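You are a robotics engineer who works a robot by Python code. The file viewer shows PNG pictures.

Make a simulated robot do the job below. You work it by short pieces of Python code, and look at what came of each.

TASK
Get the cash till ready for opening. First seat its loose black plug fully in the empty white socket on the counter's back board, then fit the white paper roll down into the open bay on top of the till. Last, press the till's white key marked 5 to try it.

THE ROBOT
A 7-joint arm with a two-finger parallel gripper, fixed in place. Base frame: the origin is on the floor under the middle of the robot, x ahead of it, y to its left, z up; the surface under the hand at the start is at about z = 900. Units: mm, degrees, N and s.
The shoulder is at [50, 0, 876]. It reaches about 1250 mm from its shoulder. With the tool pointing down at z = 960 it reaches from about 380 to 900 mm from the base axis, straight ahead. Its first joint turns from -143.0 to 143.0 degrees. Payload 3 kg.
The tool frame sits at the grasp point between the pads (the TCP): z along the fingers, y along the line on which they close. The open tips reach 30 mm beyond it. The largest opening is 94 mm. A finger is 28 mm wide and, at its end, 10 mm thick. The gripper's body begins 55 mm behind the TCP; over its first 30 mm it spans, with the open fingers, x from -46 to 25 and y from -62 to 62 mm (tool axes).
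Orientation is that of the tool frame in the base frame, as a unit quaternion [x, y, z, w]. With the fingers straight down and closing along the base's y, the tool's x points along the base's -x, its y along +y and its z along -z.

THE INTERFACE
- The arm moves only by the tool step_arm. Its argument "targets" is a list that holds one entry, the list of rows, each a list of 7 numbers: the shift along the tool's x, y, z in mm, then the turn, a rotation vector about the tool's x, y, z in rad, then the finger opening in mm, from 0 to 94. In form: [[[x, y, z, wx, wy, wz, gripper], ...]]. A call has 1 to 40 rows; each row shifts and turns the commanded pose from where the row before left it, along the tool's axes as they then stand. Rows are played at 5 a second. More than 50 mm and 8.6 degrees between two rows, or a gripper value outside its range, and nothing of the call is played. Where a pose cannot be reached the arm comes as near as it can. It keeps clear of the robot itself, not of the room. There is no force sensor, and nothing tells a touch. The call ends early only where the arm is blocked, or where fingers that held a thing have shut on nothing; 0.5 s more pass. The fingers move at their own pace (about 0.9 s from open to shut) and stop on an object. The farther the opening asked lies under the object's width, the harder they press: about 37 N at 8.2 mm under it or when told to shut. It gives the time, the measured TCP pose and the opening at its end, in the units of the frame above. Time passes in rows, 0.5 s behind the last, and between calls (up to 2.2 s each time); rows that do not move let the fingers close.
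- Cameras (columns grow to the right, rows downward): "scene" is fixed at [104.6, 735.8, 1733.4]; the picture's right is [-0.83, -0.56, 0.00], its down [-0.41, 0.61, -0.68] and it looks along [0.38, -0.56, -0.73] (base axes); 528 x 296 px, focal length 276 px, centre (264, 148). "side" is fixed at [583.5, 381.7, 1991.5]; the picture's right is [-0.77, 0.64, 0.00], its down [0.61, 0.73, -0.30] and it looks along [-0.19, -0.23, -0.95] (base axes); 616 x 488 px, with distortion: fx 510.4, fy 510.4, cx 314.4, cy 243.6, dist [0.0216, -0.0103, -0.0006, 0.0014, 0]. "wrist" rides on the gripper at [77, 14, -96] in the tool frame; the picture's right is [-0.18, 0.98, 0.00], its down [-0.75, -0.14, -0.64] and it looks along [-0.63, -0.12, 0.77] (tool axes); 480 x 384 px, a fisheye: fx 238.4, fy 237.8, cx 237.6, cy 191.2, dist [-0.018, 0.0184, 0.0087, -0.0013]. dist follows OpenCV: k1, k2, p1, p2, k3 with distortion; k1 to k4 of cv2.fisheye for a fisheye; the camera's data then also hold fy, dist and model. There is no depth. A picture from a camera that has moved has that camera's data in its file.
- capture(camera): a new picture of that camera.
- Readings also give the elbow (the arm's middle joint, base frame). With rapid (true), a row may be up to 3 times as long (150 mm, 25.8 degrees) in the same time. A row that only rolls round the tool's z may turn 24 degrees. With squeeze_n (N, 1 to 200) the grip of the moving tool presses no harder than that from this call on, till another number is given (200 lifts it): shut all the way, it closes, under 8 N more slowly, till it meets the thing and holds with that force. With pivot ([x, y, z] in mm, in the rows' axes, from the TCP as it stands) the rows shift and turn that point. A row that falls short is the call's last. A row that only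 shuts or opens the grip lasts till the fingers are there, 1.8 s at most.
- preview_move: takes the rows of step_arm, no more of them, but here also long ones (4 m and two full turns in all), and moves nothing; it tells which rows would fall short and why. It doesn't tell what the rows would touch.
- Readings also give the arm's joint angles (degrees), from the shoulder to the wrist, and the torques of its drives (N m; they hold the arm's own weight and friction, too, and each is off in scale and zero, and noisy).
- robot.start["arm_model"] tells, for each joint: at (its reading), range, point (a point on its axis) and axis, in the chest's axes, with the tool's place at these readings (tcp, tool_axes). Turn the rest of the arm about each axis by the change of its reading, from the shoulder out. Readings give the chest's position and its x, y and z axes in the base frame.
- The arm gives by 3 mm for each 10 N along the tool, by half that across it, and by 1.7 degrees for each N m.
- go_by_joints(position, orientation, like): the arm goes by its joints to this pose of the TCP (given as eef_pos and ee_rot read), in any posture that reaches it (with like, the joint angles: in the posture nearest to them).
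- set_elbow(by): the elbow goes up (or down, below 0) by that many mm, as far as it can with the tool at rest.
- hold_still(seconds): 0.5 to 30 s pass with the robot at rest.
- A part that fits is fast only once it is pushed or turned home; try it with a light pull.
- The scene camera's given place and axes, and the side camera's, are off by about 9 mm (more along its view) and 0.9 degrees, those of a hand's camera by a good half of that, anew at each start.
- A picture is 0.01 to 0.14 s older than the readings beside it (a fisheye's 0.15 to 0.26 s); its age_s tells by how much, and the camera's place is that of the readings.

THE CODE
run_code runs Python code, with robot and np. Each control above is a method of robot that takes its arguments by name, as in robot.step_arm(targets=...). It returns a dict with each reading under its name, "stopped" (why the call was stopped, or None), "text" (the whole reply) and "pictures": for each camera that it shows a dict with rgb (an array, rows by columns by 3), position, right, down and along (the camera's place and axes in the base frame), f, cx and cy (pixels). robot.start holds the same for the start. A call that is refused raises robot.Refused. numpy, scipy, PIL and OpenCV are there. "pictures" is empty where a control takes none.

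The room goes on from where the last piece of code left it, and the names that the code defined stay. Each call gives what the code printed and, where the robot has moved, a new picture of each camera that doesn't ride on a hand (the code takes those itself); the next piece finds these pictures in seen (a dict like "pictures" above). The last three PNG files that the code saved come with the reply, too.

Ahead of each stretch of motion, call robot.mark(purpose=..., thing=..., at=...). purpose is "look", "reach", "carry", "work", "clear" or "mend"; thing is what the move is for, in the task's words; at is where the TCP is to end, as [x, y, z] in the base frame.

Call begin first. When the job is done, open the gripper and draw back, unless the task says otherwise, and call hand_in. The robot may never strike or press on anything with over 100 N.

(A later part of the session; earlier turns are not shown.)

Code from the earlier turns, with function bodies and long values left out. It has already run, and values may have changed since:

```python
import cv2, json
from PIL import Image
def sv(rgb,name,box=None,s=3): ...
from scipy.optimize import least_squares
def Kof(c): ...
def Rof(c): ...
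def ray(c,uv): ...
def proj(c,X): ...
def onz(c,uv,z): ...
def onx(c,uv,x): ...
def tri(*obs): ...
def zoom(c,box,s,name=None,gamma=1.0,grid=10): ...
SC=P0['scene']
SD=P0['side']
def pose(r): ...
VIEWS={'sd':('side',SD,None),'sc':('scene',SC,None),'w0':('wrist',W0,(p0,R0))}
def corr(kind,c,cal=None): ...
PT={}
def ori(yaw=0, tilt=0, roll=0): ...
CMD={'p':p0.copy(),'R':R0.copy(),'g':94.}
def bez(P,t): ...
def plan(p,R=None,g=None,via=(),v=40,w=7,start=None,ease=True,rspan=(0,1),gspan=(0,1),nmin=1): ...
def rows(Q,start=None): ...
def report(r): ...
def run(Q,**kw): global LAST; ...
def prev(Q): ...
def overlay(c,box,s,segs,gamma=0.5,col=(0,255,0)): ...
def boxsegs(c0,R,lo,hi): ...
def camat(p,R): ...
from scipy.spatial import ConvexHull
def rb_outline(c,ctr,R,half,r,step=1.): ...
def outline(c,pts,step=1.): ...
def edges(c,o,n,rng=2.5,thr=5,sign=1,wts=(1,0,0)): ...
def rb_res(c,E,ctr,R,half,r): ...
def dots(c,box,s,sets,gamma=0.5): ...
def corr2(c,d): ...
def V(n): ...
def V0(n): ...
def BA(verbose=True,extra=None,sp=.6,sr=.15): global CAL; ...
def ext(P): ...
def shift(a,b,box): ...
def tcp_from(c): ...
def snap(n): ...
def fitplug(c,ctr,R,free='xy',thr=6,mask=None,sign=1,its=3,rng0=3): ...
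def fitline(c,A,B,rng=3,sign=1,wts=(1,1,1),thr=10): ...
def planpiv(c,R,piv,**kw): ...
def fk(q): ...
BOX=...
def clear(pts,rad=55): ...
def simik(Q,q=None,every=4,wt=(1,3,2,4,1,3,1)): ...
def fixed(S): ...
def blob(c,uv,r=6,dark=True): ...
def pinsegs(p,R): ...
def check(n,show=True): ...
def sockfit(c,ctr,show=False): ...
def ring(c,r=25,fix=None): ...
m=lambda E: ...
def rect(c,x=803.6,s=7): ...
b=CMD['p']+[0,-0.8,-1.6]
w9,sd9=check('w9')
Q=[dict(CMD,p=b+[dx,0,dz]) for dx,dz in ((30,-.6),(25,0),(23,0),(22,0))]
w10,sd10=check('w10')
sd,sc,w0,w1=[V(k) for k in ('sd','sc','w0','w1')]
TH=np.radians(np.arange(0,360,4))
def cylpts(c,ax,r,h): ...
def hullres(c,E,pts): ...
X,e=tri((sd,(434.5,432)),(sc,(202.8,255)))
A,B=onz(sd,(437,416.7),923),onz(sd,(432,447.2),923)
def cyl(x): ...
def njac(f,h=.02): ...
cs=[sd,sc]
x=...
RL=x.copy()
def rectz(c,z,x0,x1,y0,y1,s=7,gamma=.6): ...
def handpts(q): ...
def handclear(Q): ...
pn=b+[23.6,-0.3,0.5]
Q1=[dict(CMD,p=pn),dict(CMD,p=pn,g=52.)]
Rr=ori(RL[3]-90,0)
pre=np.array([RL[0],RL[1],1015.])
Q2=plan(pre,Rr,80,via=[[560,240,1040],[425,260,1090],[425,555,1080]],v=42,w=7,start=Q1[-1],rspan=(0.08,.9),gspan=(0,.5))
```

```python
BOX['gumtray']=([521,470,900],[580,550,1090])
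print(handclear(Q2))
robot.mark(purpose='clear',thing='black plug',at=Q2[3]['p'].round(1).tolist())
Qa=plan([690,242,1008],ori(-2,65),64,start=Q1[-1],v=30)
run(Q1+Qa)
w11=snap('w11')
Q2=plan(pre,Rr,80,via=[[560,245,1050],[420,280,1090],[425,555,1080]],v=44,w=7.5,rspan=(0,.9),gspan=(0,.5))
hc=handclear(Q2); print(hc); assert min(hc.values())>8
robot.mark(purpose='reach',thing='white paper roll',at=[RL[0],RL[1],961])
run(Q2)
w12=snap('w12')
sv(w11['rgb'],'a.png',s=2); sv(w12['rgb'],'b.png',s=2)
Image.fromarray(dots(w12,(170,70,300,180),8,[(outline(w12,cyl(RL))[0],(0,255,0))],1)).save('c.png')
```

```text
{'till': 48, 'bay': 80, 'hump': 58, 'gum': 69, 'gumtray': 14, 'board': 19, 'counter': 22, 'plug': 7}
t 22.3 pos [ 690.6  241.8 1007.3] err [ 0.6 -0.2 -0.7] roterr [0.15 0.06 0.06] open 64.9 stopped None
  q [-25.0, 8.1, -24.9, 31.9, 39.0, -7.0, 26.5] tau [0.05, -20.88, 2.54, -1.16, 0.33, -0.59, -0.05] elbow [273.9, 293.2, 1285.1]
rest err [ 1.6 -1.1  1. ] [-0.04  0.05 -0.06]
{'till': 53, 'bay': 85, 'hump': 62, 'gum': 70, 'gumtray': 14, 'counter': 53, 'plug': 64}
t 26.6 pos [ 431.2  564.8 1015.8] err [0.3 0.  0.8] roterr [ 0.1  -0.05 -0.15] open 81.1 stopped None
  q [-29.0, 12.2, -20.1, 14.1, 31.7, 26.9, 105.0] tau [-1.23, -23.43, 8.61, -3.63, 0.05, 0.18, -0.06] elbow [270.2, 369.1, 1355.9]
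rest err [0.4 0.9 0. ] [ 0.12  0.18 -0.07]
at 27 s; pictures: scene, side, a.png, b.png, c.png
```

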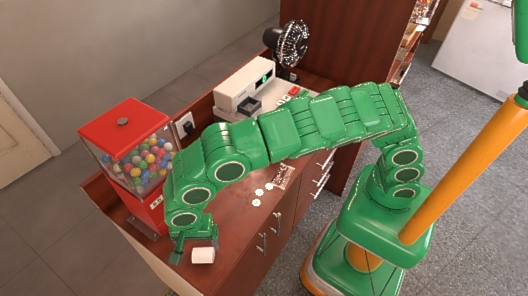

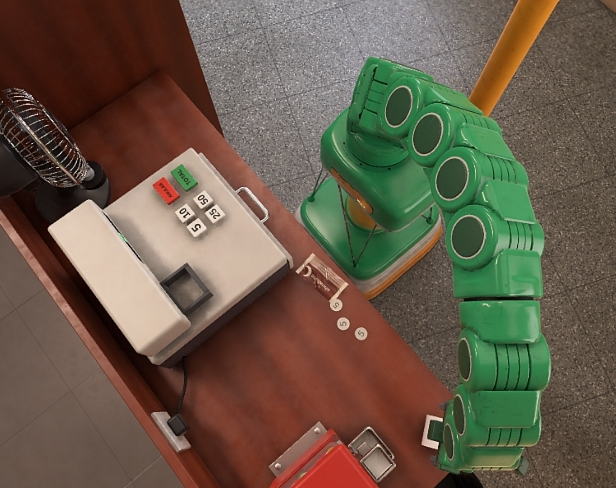

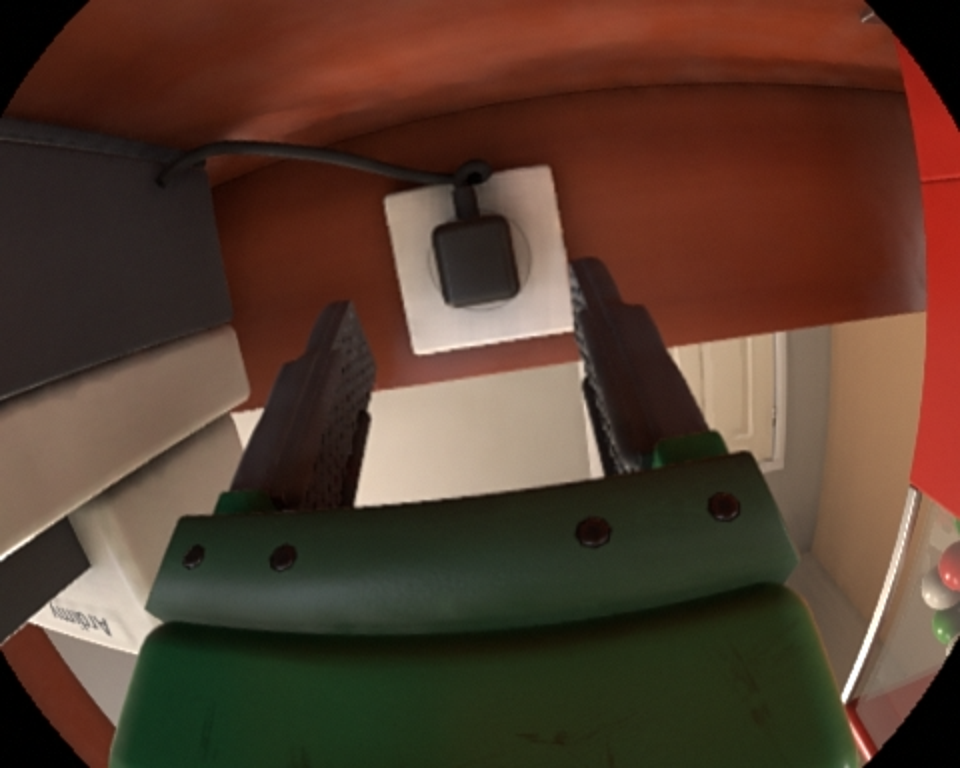

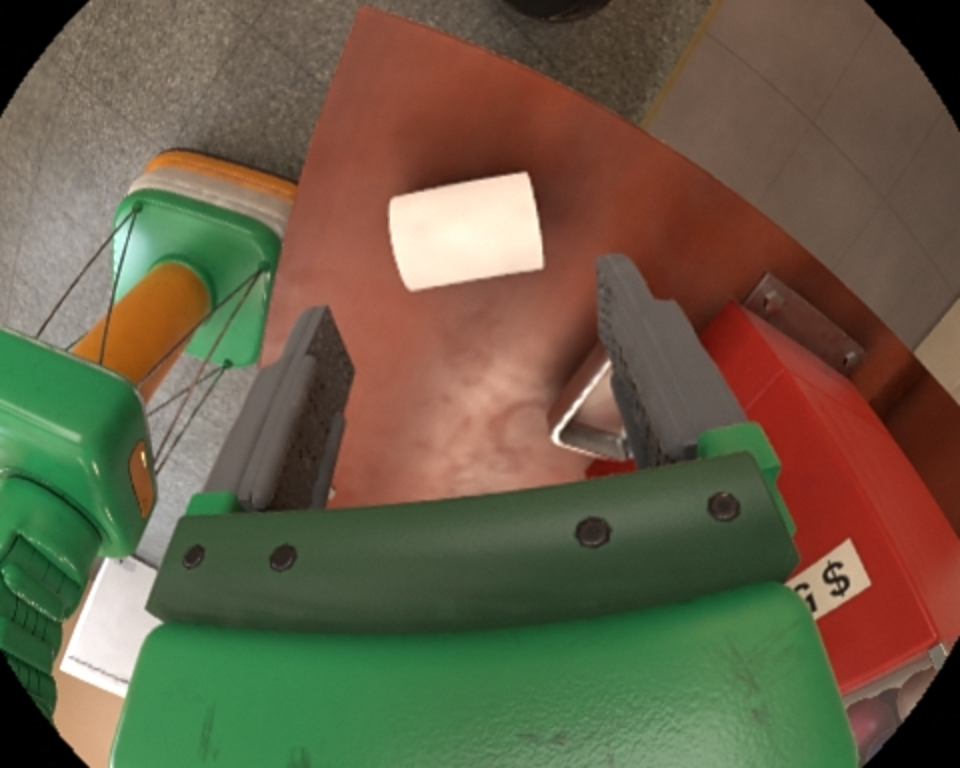

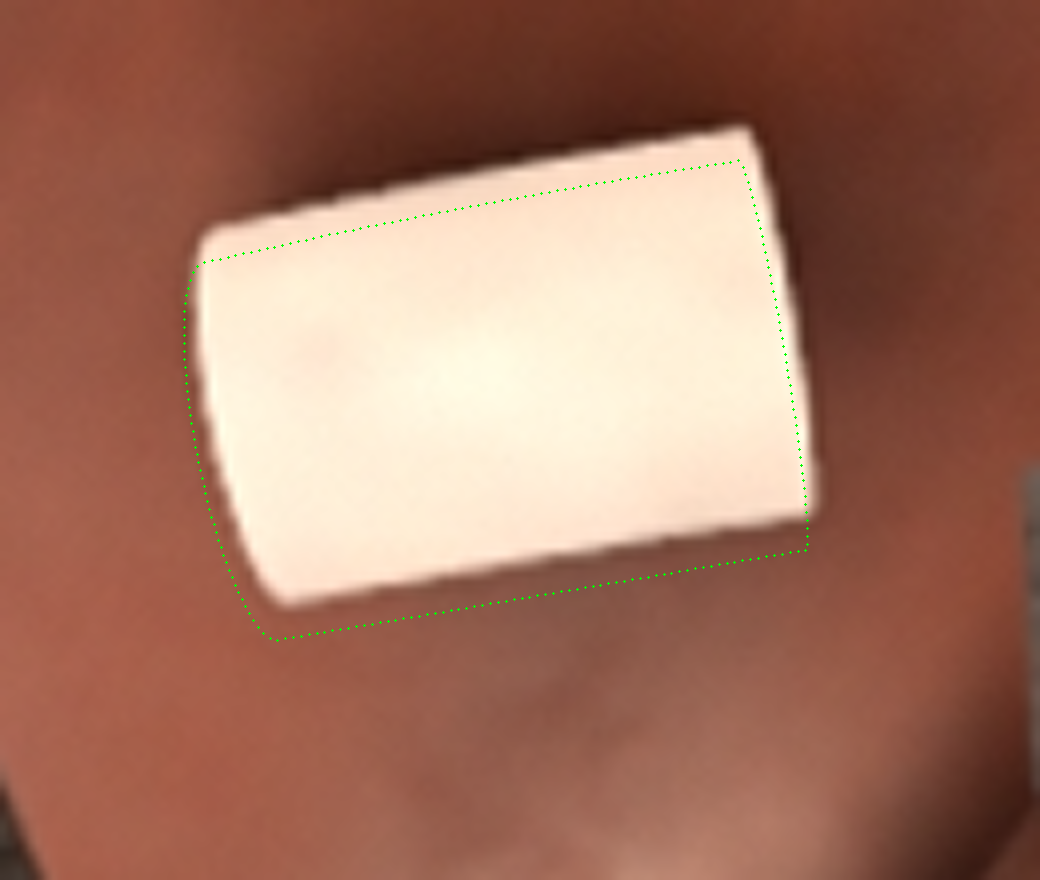

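```python
S12=dict(seen)
print('roll shift in scene',shift(SC,S12['scene'],(188,250,218,268)), 'side (start vs before)',shift(SD,sd10,(415,408,455,456)))
def fitroll(c,x,zsig=.01,rng=6,mask=None):
    x0=x.copy(); y=x[:4].copy()
    for it in range(3):
        E=edges(c,*outline(c,cyl(np.r_[y,x0[4:]])),rng if it==0 else 2,15,-1,(0,1,0))
        if mask is not None: E=E[mask(E)]
        f=lambda y:np.r_[hullres(c,E,cyl(np.r_[y,x0[4:]])),(y[2]-x0[2])/zsig]
        s=least_squares(f,y,njac(f),loss='soft_l1',f_scale=.3); y=s.x
    print(y.round(1),np.std(s.fun).round(2)); return np.r_[y,x0[4:]]
R0_=np.r_[RL[:2],921,RL[3],21,28.5]
RL2=fitroll(w12,R0_); RL3=fitroll(w12,R0_,50)
```

```text
roll shift in scene [0.05755122 0.01762726] side (start vs before) [0.12077212 0.04536812]
[430.1 568.9 921.   35.3] 0.2
[430.5 568.  918.4  35.1] 0.16
at 27 s; pictures: none, as the robot has not moved
```

```python
pg=np.array([429.9,567.8,960.6])
robot.mark(purpose='reach',thing='white paper roll',at=pg.tolist())
Q=plan(pg,Rr,72,v=16); Q+=[dict(Q[-1]),dict(Q[-1],g=0.)]
run(Q,squeeze_n=22)
w13=snap('w13')
sv(w13['rgb'],'a.png',s=2)
Image.fromarray(dots(w13,(160,95,310,205),7,[(outline(w13,cyl(RL2))[0],(0,255,0))],1)).save('b.png')
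```

```text
t 28.8 pos [429.7 567.6 959.7] err [-0.2 -0.2 -0.9] roterr [-0.05  0.15 -0.  ] open 56.6 stopped None
  q [-29.9, 13.1, -20.9, 15.2, 32.4, 24.7, 104.4] tau [-0.4, -25.67, 8.69, -4.36, 0.01, 0.01, 0.0] elbow [274.5, 385.7, 1327.8]
rest err [-0.1  1.   0.8] [-0.12  0.24 -0.04]
at 29 s; pictures: scene, side, a.png, b.png
```

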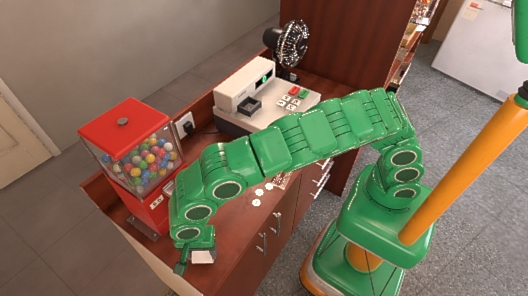

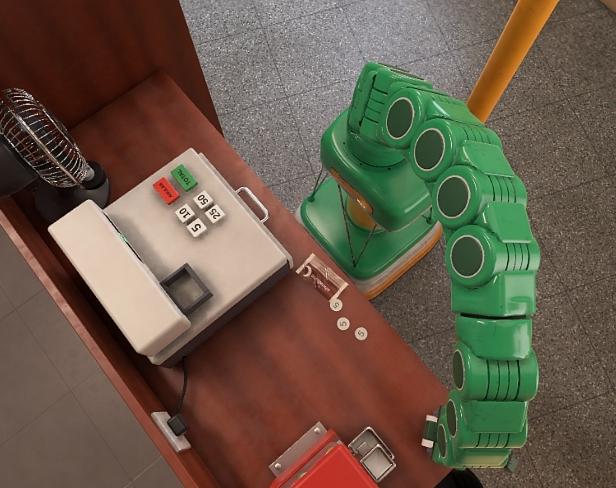

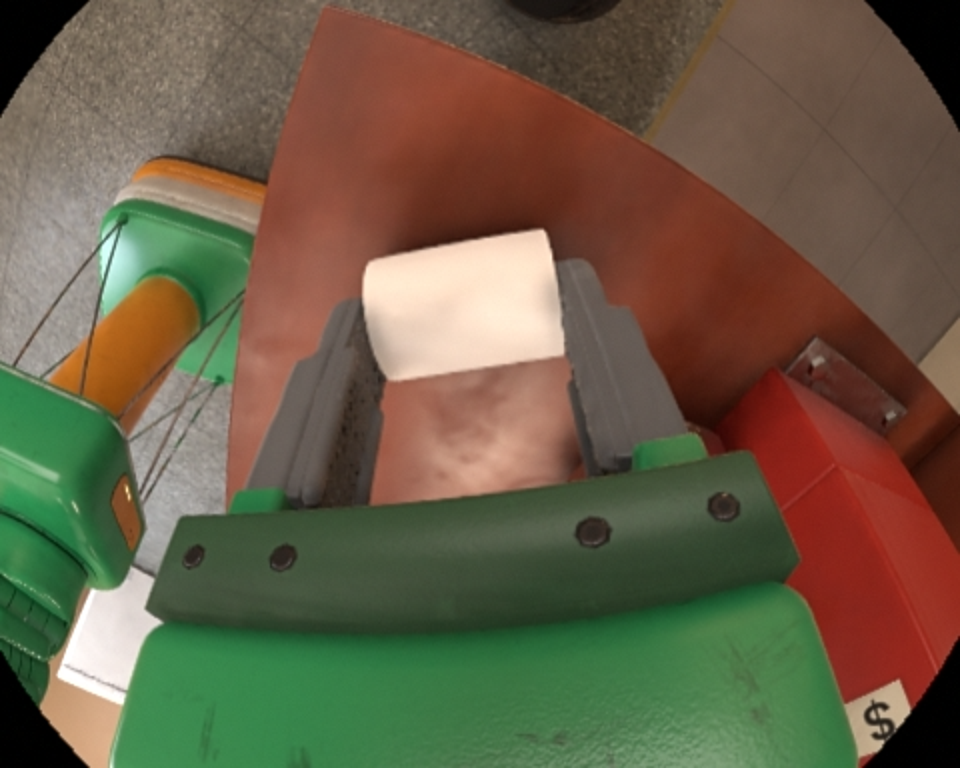

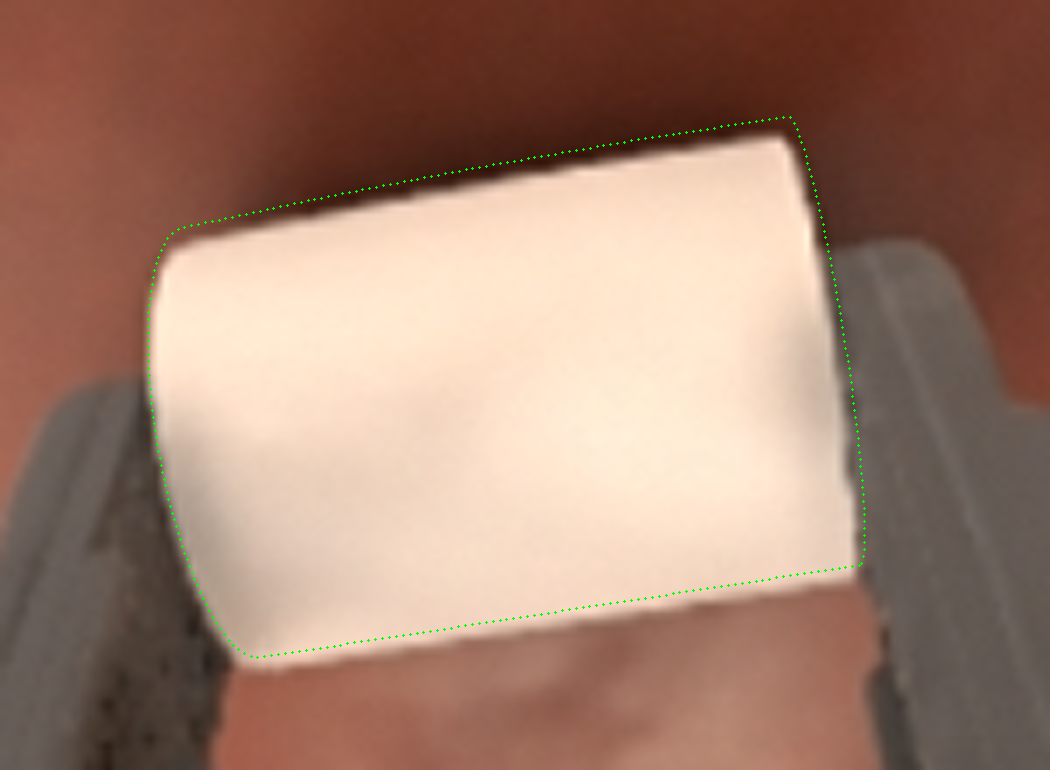

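```python
p,R=VIEWS['w13'][2]
for zs in (.01,50):
    x=fitroll(w13,RL2,zs); print(R.T@(x[:3]-p))
tg=np.array([629,59.6,1130.])
Q=plan(tg,ori(0,0),via=[[425,570,1130],[380,330,1180],[625,60,1225]],v=44,w=7,rspan=(.12,.9))
for q in Q: print(q['p'].round())
print(handclear(Q)); simik(Q,every=3); prev(Q)
```

```text
[430.6 567.1 921.   35.3] 0.22
[-1.92379555 -0.15357734 40.38156749]
[430.8 566.6 920.1  35.2] 0.18
[-2.39858634 -0.2585355  41.27074943]
[430. 568. 971.]
[429. 565. 992.]
[ 427.  555. 1022.]
[ 425.  531. 1057.]
[ 427.  500. 1086.]
[ 431.  465. 1109.]
[ 438.  427. 1127.]
[ 448.  389. 1142.]
[ 460.  350. 1154.]
[ 475.  311. 1164.]
[ 491.  273. 1172.]
[ 510.  235. 1177.]
[ 530.  198. 1180.]
[ 552.  162. 1181.]
[ 576.  126. 1178.]
[ 600.   93. 1170.]
[ 618.   71. 1157.]
[ 627.   61. 1140.]
[ 629.   60. 1130.]
{'till': 80, 'bay': 51, 'hump': 17, 'gum': 61, 'gumtray': 17, 'counter': 41}
0 [-30.  13. -21.  15.  33.  25. 104.] elbow [ 271.  383. 1333.] miss 0.0 {'gumtray': 39}
3 [-30.  10. -19.  16.  32.  28.  99.] elbow [ 249.  347. 1391.] miss 0.0 {'gumtray': 85}
6 [-27.   6. -16.  19.  30.  29.  75.] elbow [ 227.  277. 1451.] miss 0.0 {'gum': 87}
9 [-21.   4. -12.  20.  23.  29.  50.] elbow [ 239.  204. 1485.] miss 0.0 {}
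12 [-12.   4.  -8.  20.  15.  29.  27.] elbow [ 279.  132. 1499.] miss 0.0 {}
15 [-4.  6. -4. 19.  7. 29.  6.] elbow [ 342.   65. 1489.] miss 0.0 {}
18 [-2.  7. -3. 19.  6. 27.  3.] elbow [ 376.   45. 1467.] miss 0.0 {}
19 every row is in reach
at 29 s; pictures: scene, side
```

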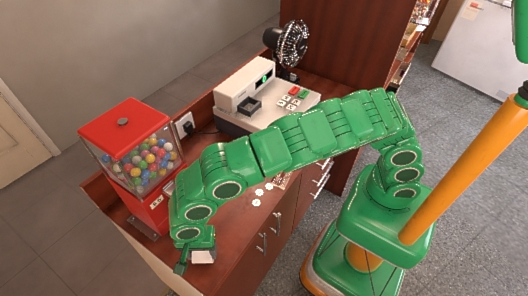

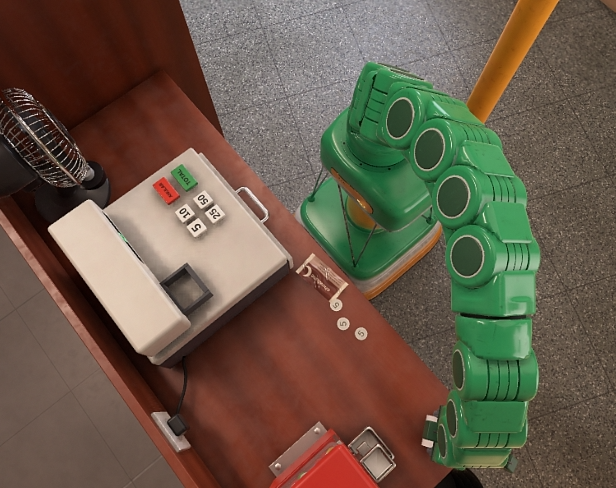

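```python
rt=np.array([-2.1,-0.2,40.8])
tg=np.array([628.3,59.6,1128.])
Q=plan(tg,ori(0,0),via=[[425,570,1110],[380,330,1150],[625,60,1200]],v=44,w=7,rspan=(.12,.9))
print(handclear(Q))
robot.mark(purpose='carry',thing='white paper roll',at=[628.3,59.6,1081])
run(Q)
w14=snap('w14')
bs=boxsegs(np.zeros(3),np.eye(3),[606.5,27.5,1019.5],[654.7,91.7,1049])+[(a,b_,(0,255,255)) for a,b_ in boxsegs(np.zeros(3),np.eye(3),[596.9,22.5,1019.5],[659.6,96.8,1049])]
sv(w14['rgb'],'a.png',s=2)
Image.fromarray(overlay(w14,(160,60,320,210),7,bs,.8)).save('b.png')
p,R=VIEWS['w14'][2]
x=fitroll(w14,np.r_[p+R@rt,90,21,28.5],rng=3); print(R.T@(x[:3]-p))
```

```text
{'till': 78, 'bay': 49, 'hump': 17, 'gum': 62, 'gumtray': 17, 'counter': 41}
t 32.8 pos [ 627.8   59.9 1127.4] err [-0.5  0.3 -0.6] roterr [0. 0. 0.] open 56.6 stopped None
  q [-9.6, 7.3, 2.9, 19.2, -5.5, 27.2, 8.4] tau [-0.21, -23.62, -1.47, -5.32, -0.02, 0.04, 0.03] elbow [376.2, 21.9, 1466.0]
rest err [ 0.1  0.6 -1.3] [-0.32  0.09 -0.15]
[ 630.7   59.7 1085.9   89.8] 0.21
[-2.32686347 -0.18969909 40.80064043]
at 33 s; pictures: scene, side, a.png, b.png
```

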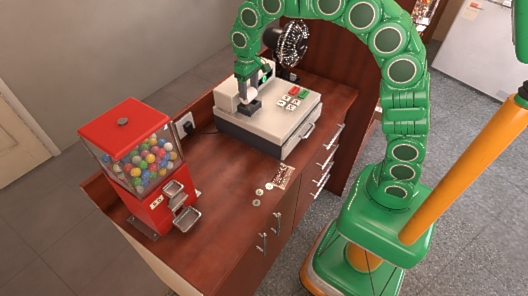

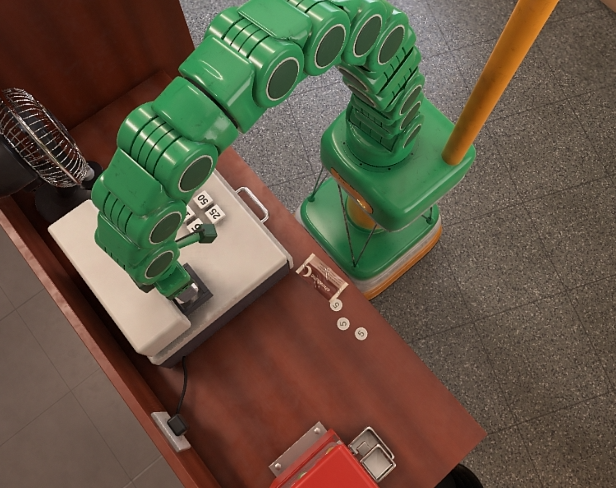

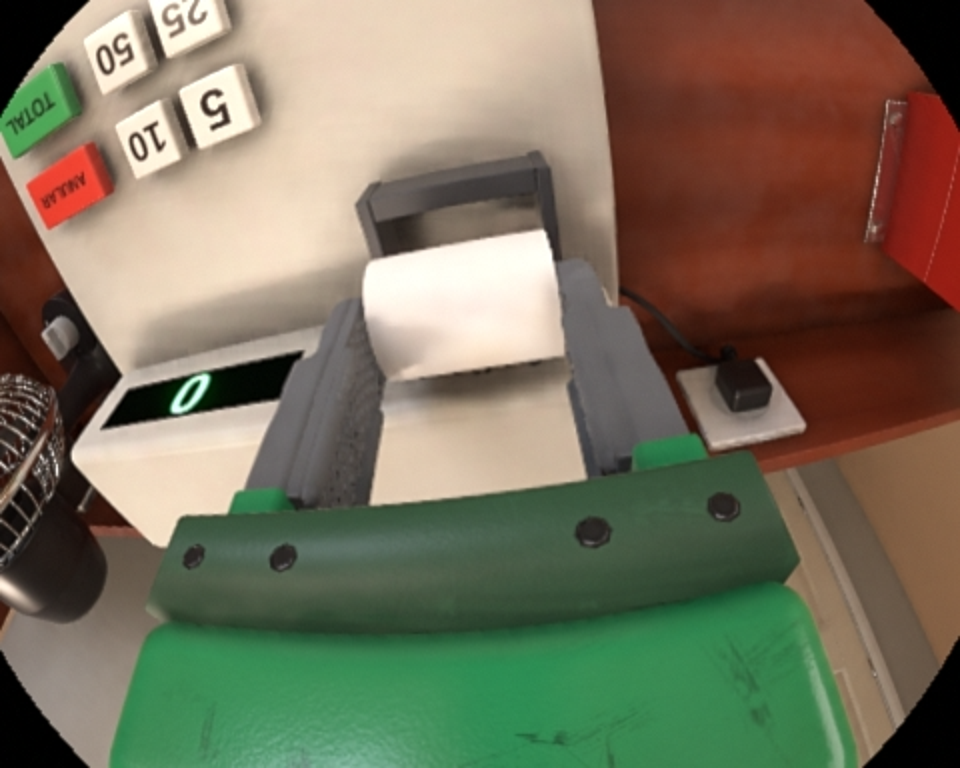

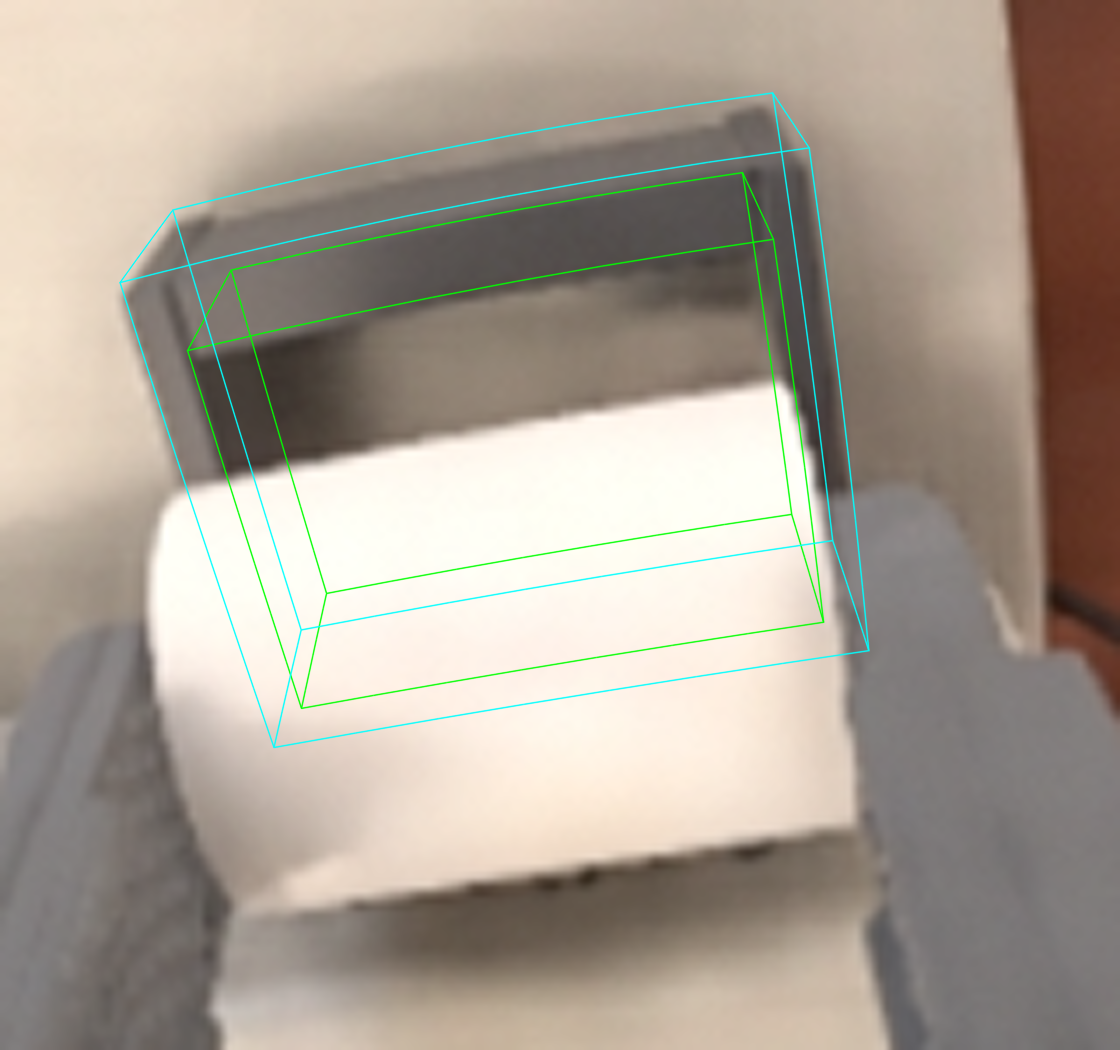

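```python
uv=np.array([(177.4,101.2),(274.2,83.5),(187.4,110.8),(269,96.3)])
for z in (1049,1047): print(onz(w14,uv,z).round(1).tolist())
print('floor',onz(w14,np.array([(185,91.5),(269.3,74.3)]),1018).round(1).tolist())
tg=np.array([629.8,59.0,1079.])
robot.mark(purpose='carry',thing='white paper roll',at=[629.8,59,1081.5])
Q=[dict(CMD,p=np.r_[tg[:2],z],R=ori(-0.4,0)) for z in (1123,1115,1106,1098,1091,1086,1082.5,1080.5,1079)]
run(Q)
w15=snap('w15')
Image.fromarray(overlay(w15,(150,80,320,230),6,bs,.8)).save('a.png')
p,R=VIEWS['w15'][2]
x=fitroll(w15,np.r_[p+R@rt,90,21,28.5],rng=3); print(R.T@(x[:3]-p))
zoom(robot.capture(camera='scene')['pictures']['scene'],(215,70,285,130),12,'b.png',.8)
```

```text
[[598.2, 22.8, 1049.0], [599.1, 95.9, 1049.0], [607.8, 28.1, 1049.0], [608.5, 90.7, 1049.0]]
[[598.7, 22.1, 1047.0], [599.6, 96.1, 1047.0], [608.4, 27.5, 1047.0], [609.2, 90.9, 1047.0]]
floor [[599.3, 22.3, 1018.0], [598.6, 96.3, 1018.0]]
t 34.8 pos [ 629.3   58.5 1081.4] err [-0.5 -0.5  2.4] roterr [0.  0.  0.4] open 56.6 stopped None
  q [-9.1, 7.7, 2.9, 20.7, -5.6, 24.6, 8.5] tau [0.11, -5.08, -0.72, 4.28, -0.01, 0.5, -0.03] elbow [392.8, 23.9, 1445.9]
rest err [ 0.4 -0.1  3.2] [-0.29  0.04  0.32]
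[ 632.8   58.5 1041.4   89.9] 0.25
[-2.65608631 -0.20615994 40.80089452]
at 35 s; pictures: scene, side, a.png, b.png
```

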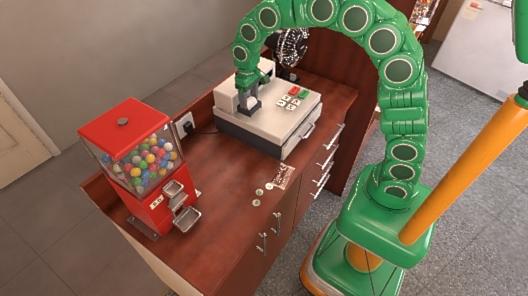

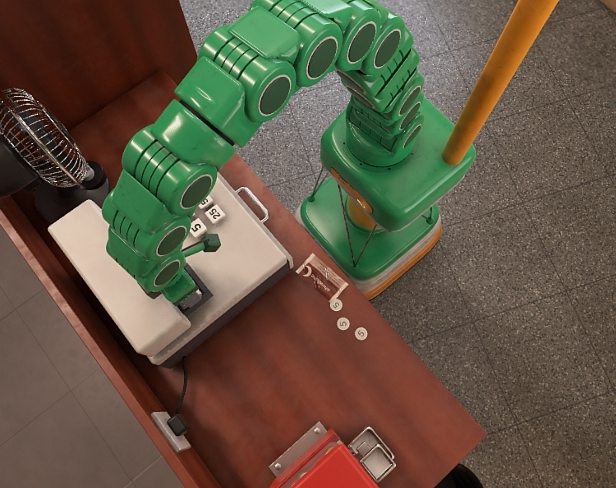

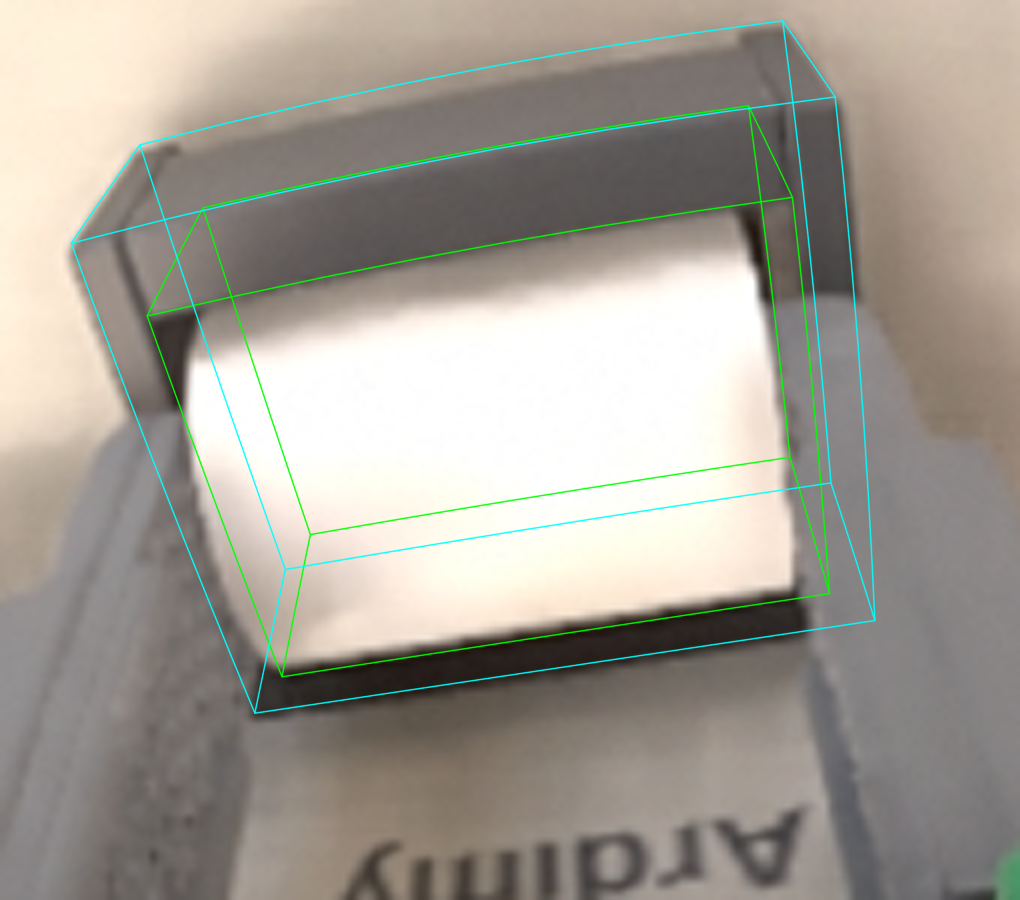

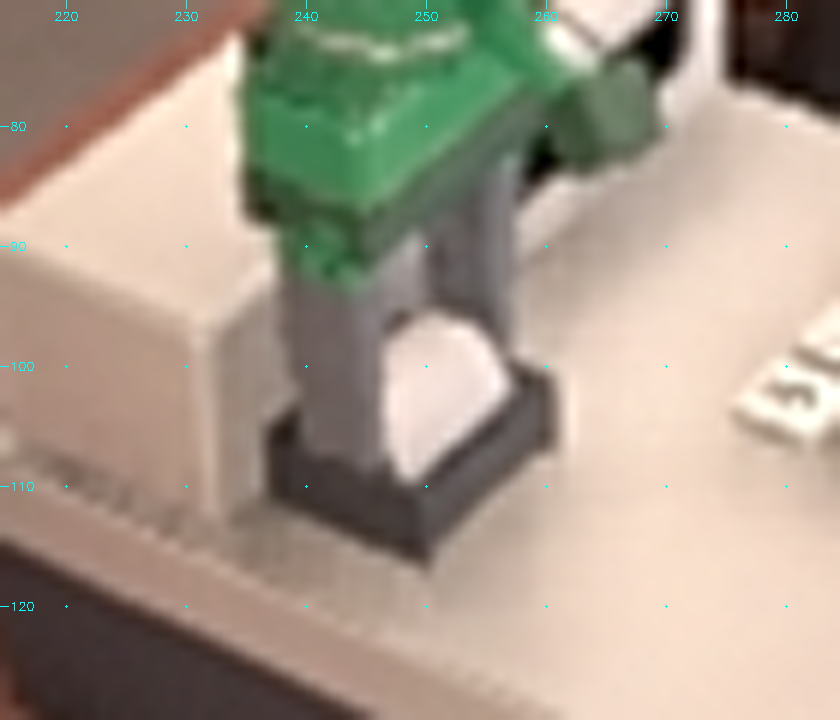

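```python
Image.fromarray(np.hstack([rectz(c,1049,580,670,15,105,8,.7) for c in (w14,w15)])).save('a.png')
Image.fromarray(np.hstack([zoom(w15,(155,95,205,155),14,None,.7),zoom(w15,(255,78,305,138),14,None,.7)])).save('b.png')
Image.fromarray(np.hstack([zoom(w14,(170,80,220,140),14,None,.7),zoom(w14,(240,65,290,125),14,None,.7)])).save('c.png')
```

```text
at 35 s; pictures: a.png, b.png, c.png
```

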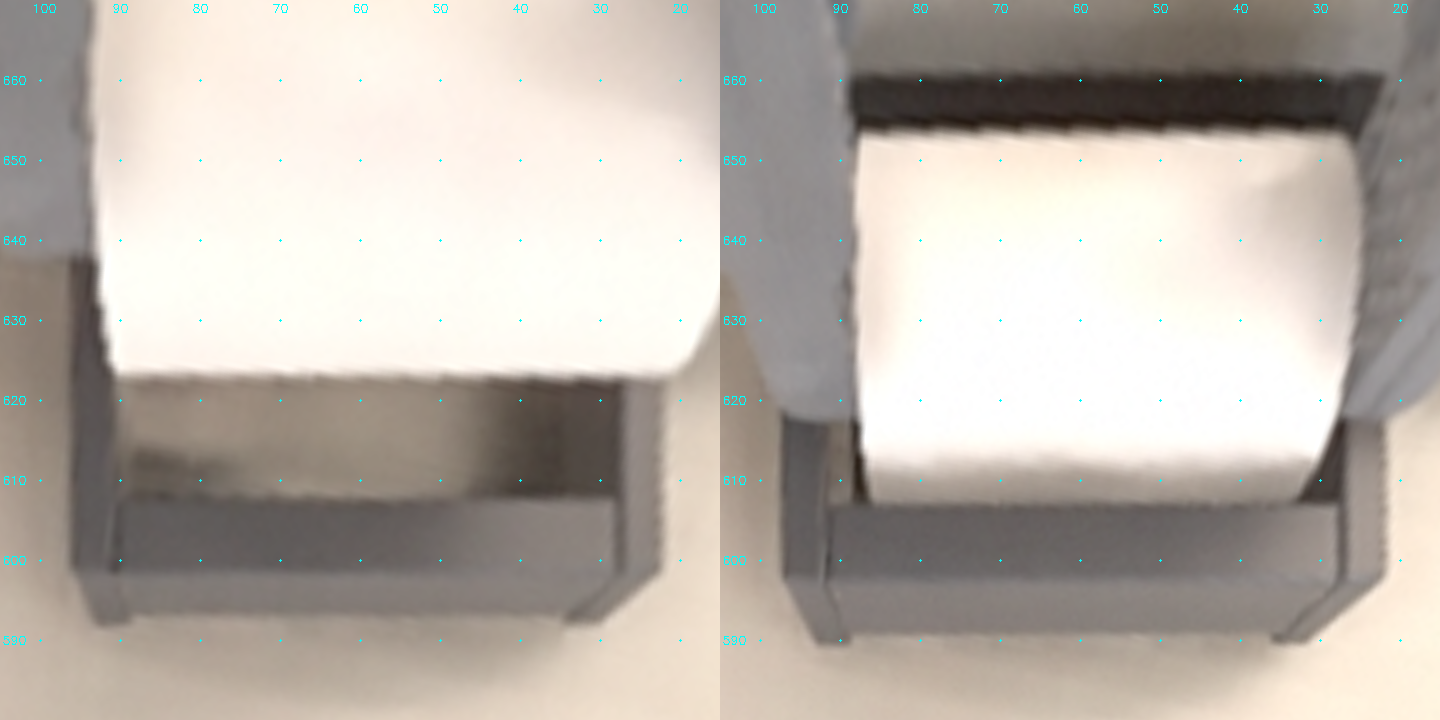

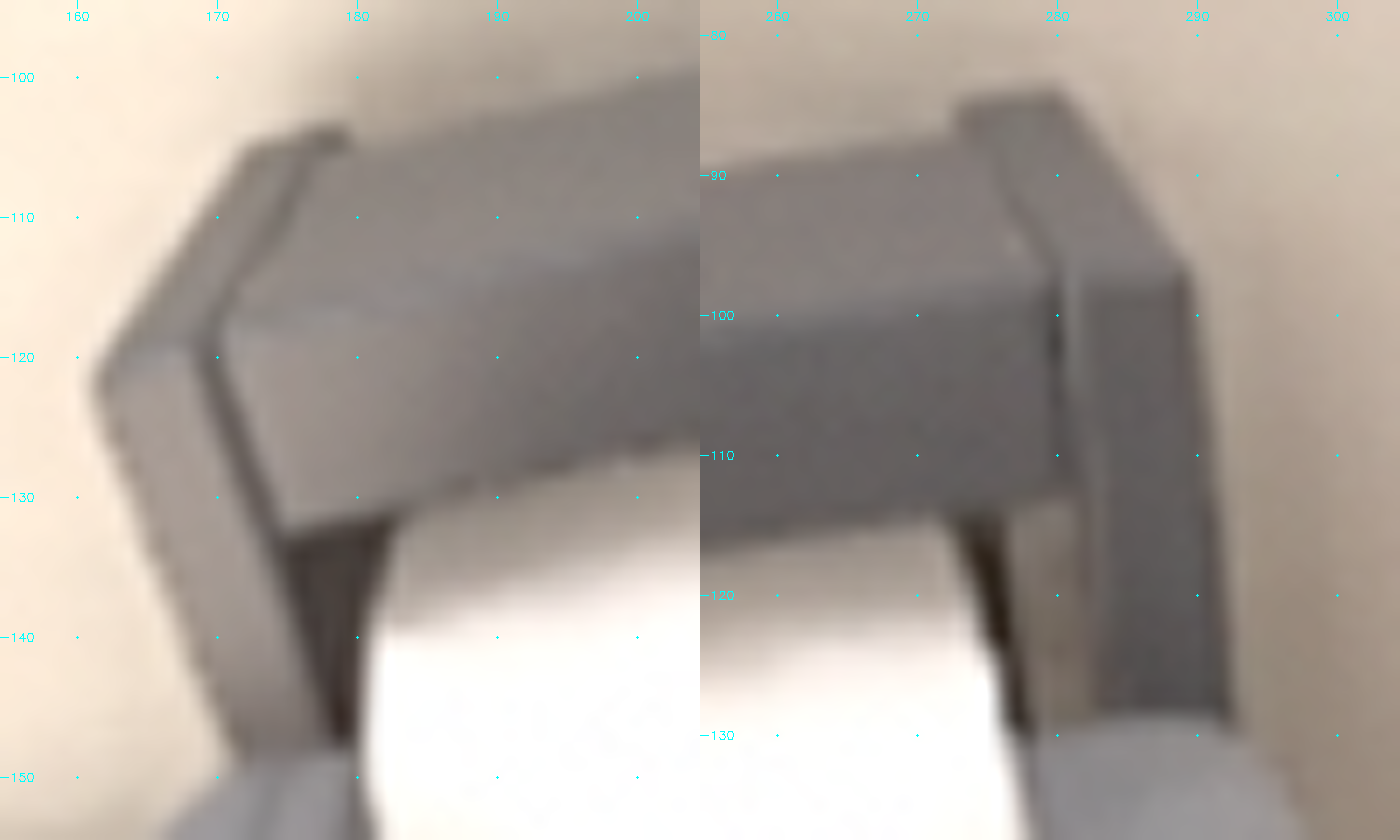

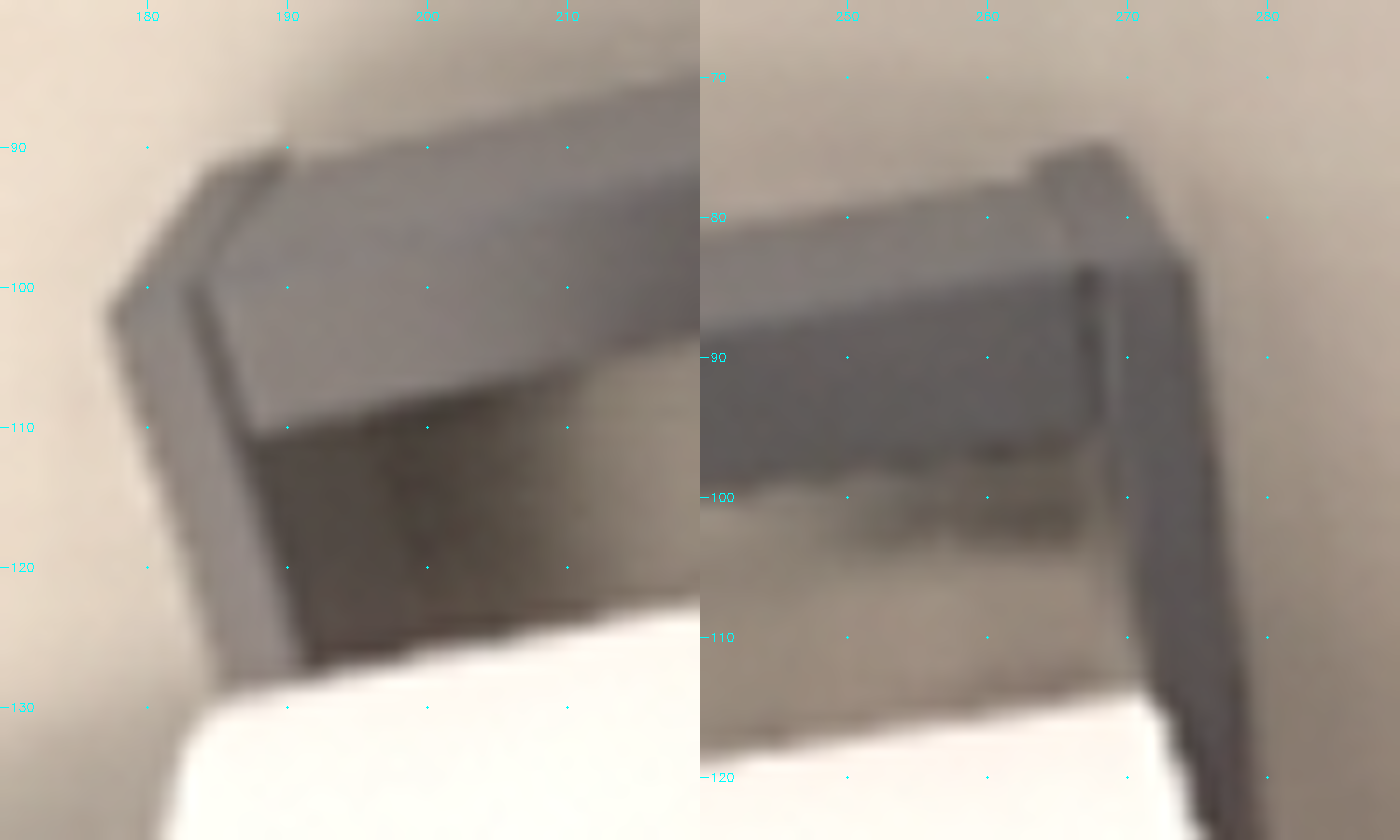

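```python
robot.mark(purpose='work',thing='white paper roll (press home in the bay)',at=[629.8,59,1081.4])
run([dict(CMD,p=np.r_[tg[:2],z]) for z in (1077,1075.5)])
w16=snap('w16')
print('bay shift px',shift(w15,w16,(155,80,295,125)),'roll shift px',shift(w15,w16,(190,165,285,195)))
Image.fromarray(overlay(w16,(150,80,320,230),6,bs,.8)).save('a.png')
# key 5 from the wrist views
for n in ('w14','w15'):
    print(n,proj(V(n),PT['k5']))
Image.fromarray(np.hstack([rectz(c,1032.3,500,580,-95,-5,5.5,1) for c in (V('w0'),w14,w16)])).save('b.png')
```

```text
t 35.4 pos [ 629.3   58.5 1081.4] err [-0.5 -0.5  5.9] roterr [-0.   -0.11  0.29] open 56.6 stopped None
  q [-9.1, 7.7, 2.9, 20.8, -5.6, 24.6, 8.5] tau [-0.2, 9.57, 0.21, 12.89, 0.01, 0.97, -0.01] elbow [392.8, 23.9, 1445.9]
rest err [ 0.4 -0.1  6.6] [-0.29 -0.    0.32]
bay shift px [-0.01470846  0.02105828] roll shift px [ 0.02172979 -0.02622269]
w14 [103.57013723  51.1552162 ]
w15 [73.16699347 58.47987745]
at 35 s; pictures: scene, side, a.png, b.png
```

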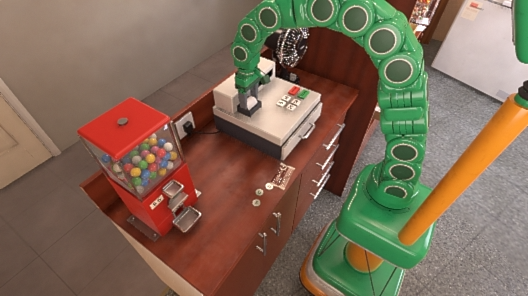

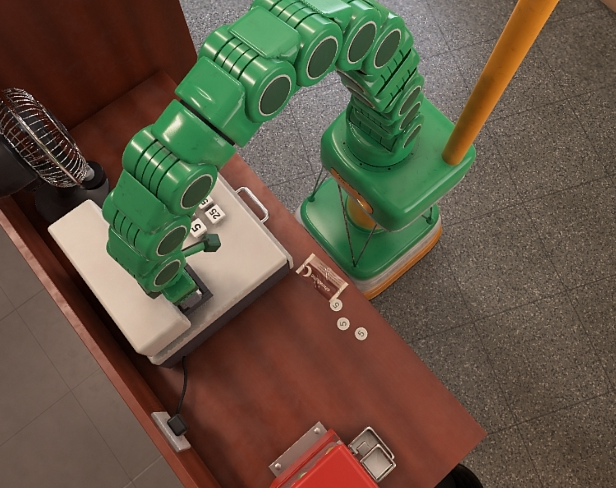

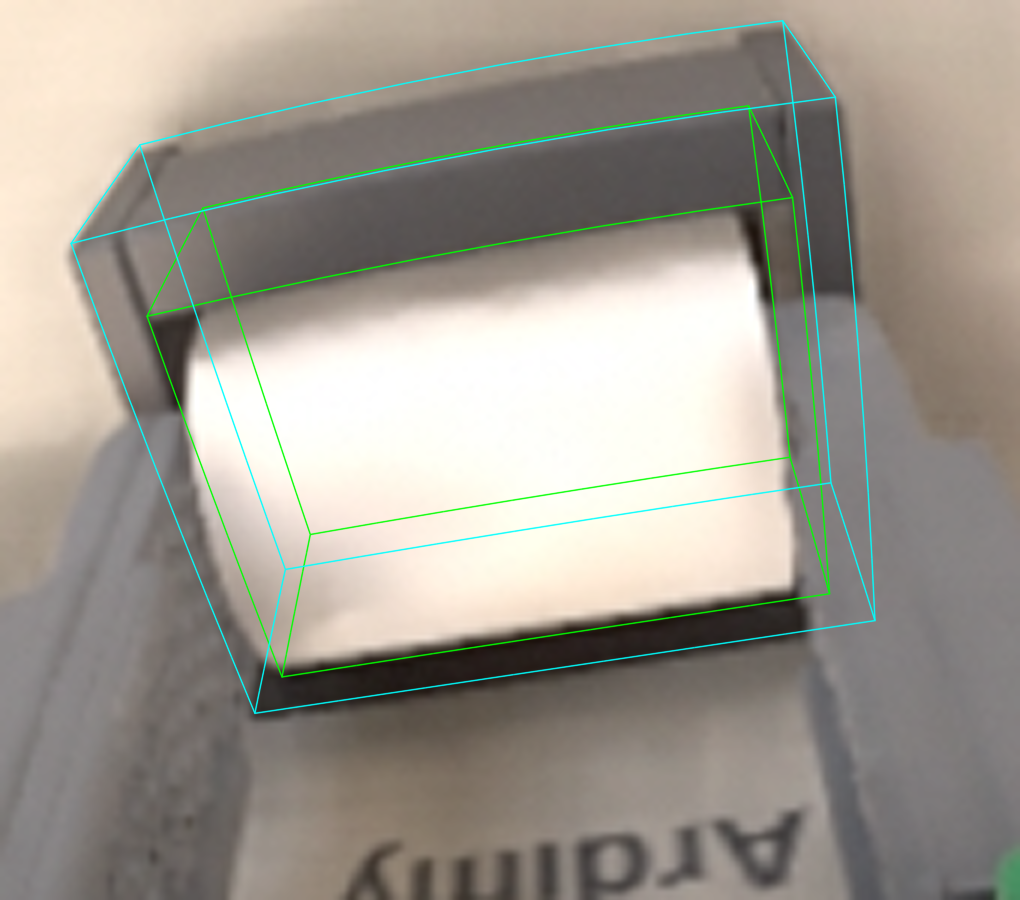

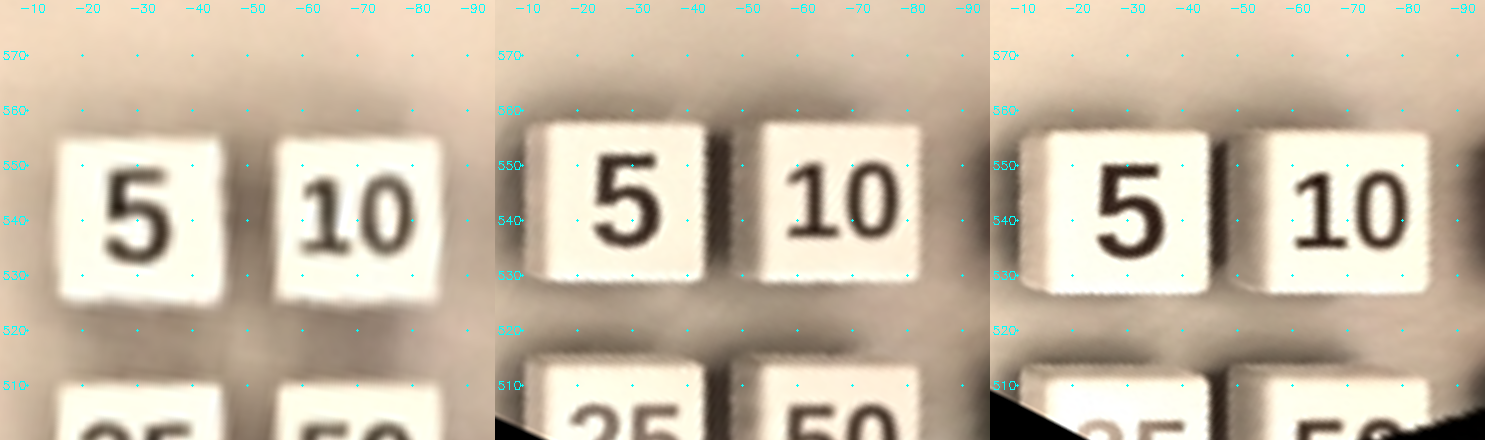

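```python
robot.mark(purpose='clear',thing='white paper roll',at=[628,57,1112])
a=dict(CMD,p=np.r_[tg[:2],1081.2]); Q=[a,dict(a,g=68.)]
Q+=plan([628,57,1112],ori(0,0),68,start=Q[-1],v=16)
run(Q)
w17=snap('w17')
robot.mark(purpose='reach',thing='white key marked 5',at=[541,-30.3,1076])
Q=plan([541,-30.3,1076],None,0,via=[[610,40,1128],[541,-30.3,1130]],v=28,gspan=(0.1,.8))
run(Q)
w18=snap('w18')
Image.fromarray(overlay(w17,(150,60,320,210),6,bs,.8)).save('a.png')
sv(w18['rgb'],'b.png',s=2.3)
Image.fromarray(rectz(w18,1032.3,480,580,-95,15,7,1)).save('c.png')
```

```text
t 36.8 pos [ 628.1   57.1 1112.2] err [0.1 0.1 0.2] roterr [-0.   -0.11 -0.11] open 67.9 stopped None
  q [-9.2, 7.4, 2.9, 19.8, -5.5, 26.3, 8.2] tau [-0.72, -22.56, -1.42, -4.52, 0.02, 0.07, 0.04] elbow [380.7, 23.1, 1458.3]
rest err [0.3 0.2 0.8] [-0.23 -0.03 -0.01]
t 39.0 pos [ 538.7  -31.7 1076.1] err [-2.3 -1.4  0.1] roterr [ 0.23 -0.    0.  ] open 13.0 stopped None
  q [-1.6, 3.6, 6.2, 25.8, -13.1, 22.1, 4.6] tau [-0.53, -18.14, -1.69, -4.29, -0.01, -0.15, 0.06] elbow [314.5, -49.0, 1468.3]
rest err [-0.3  0.3  0.7] [ 0.02  0.03 -0.01]
at 39 s; pictures: scene, side, a.png, b.png, c.png
```

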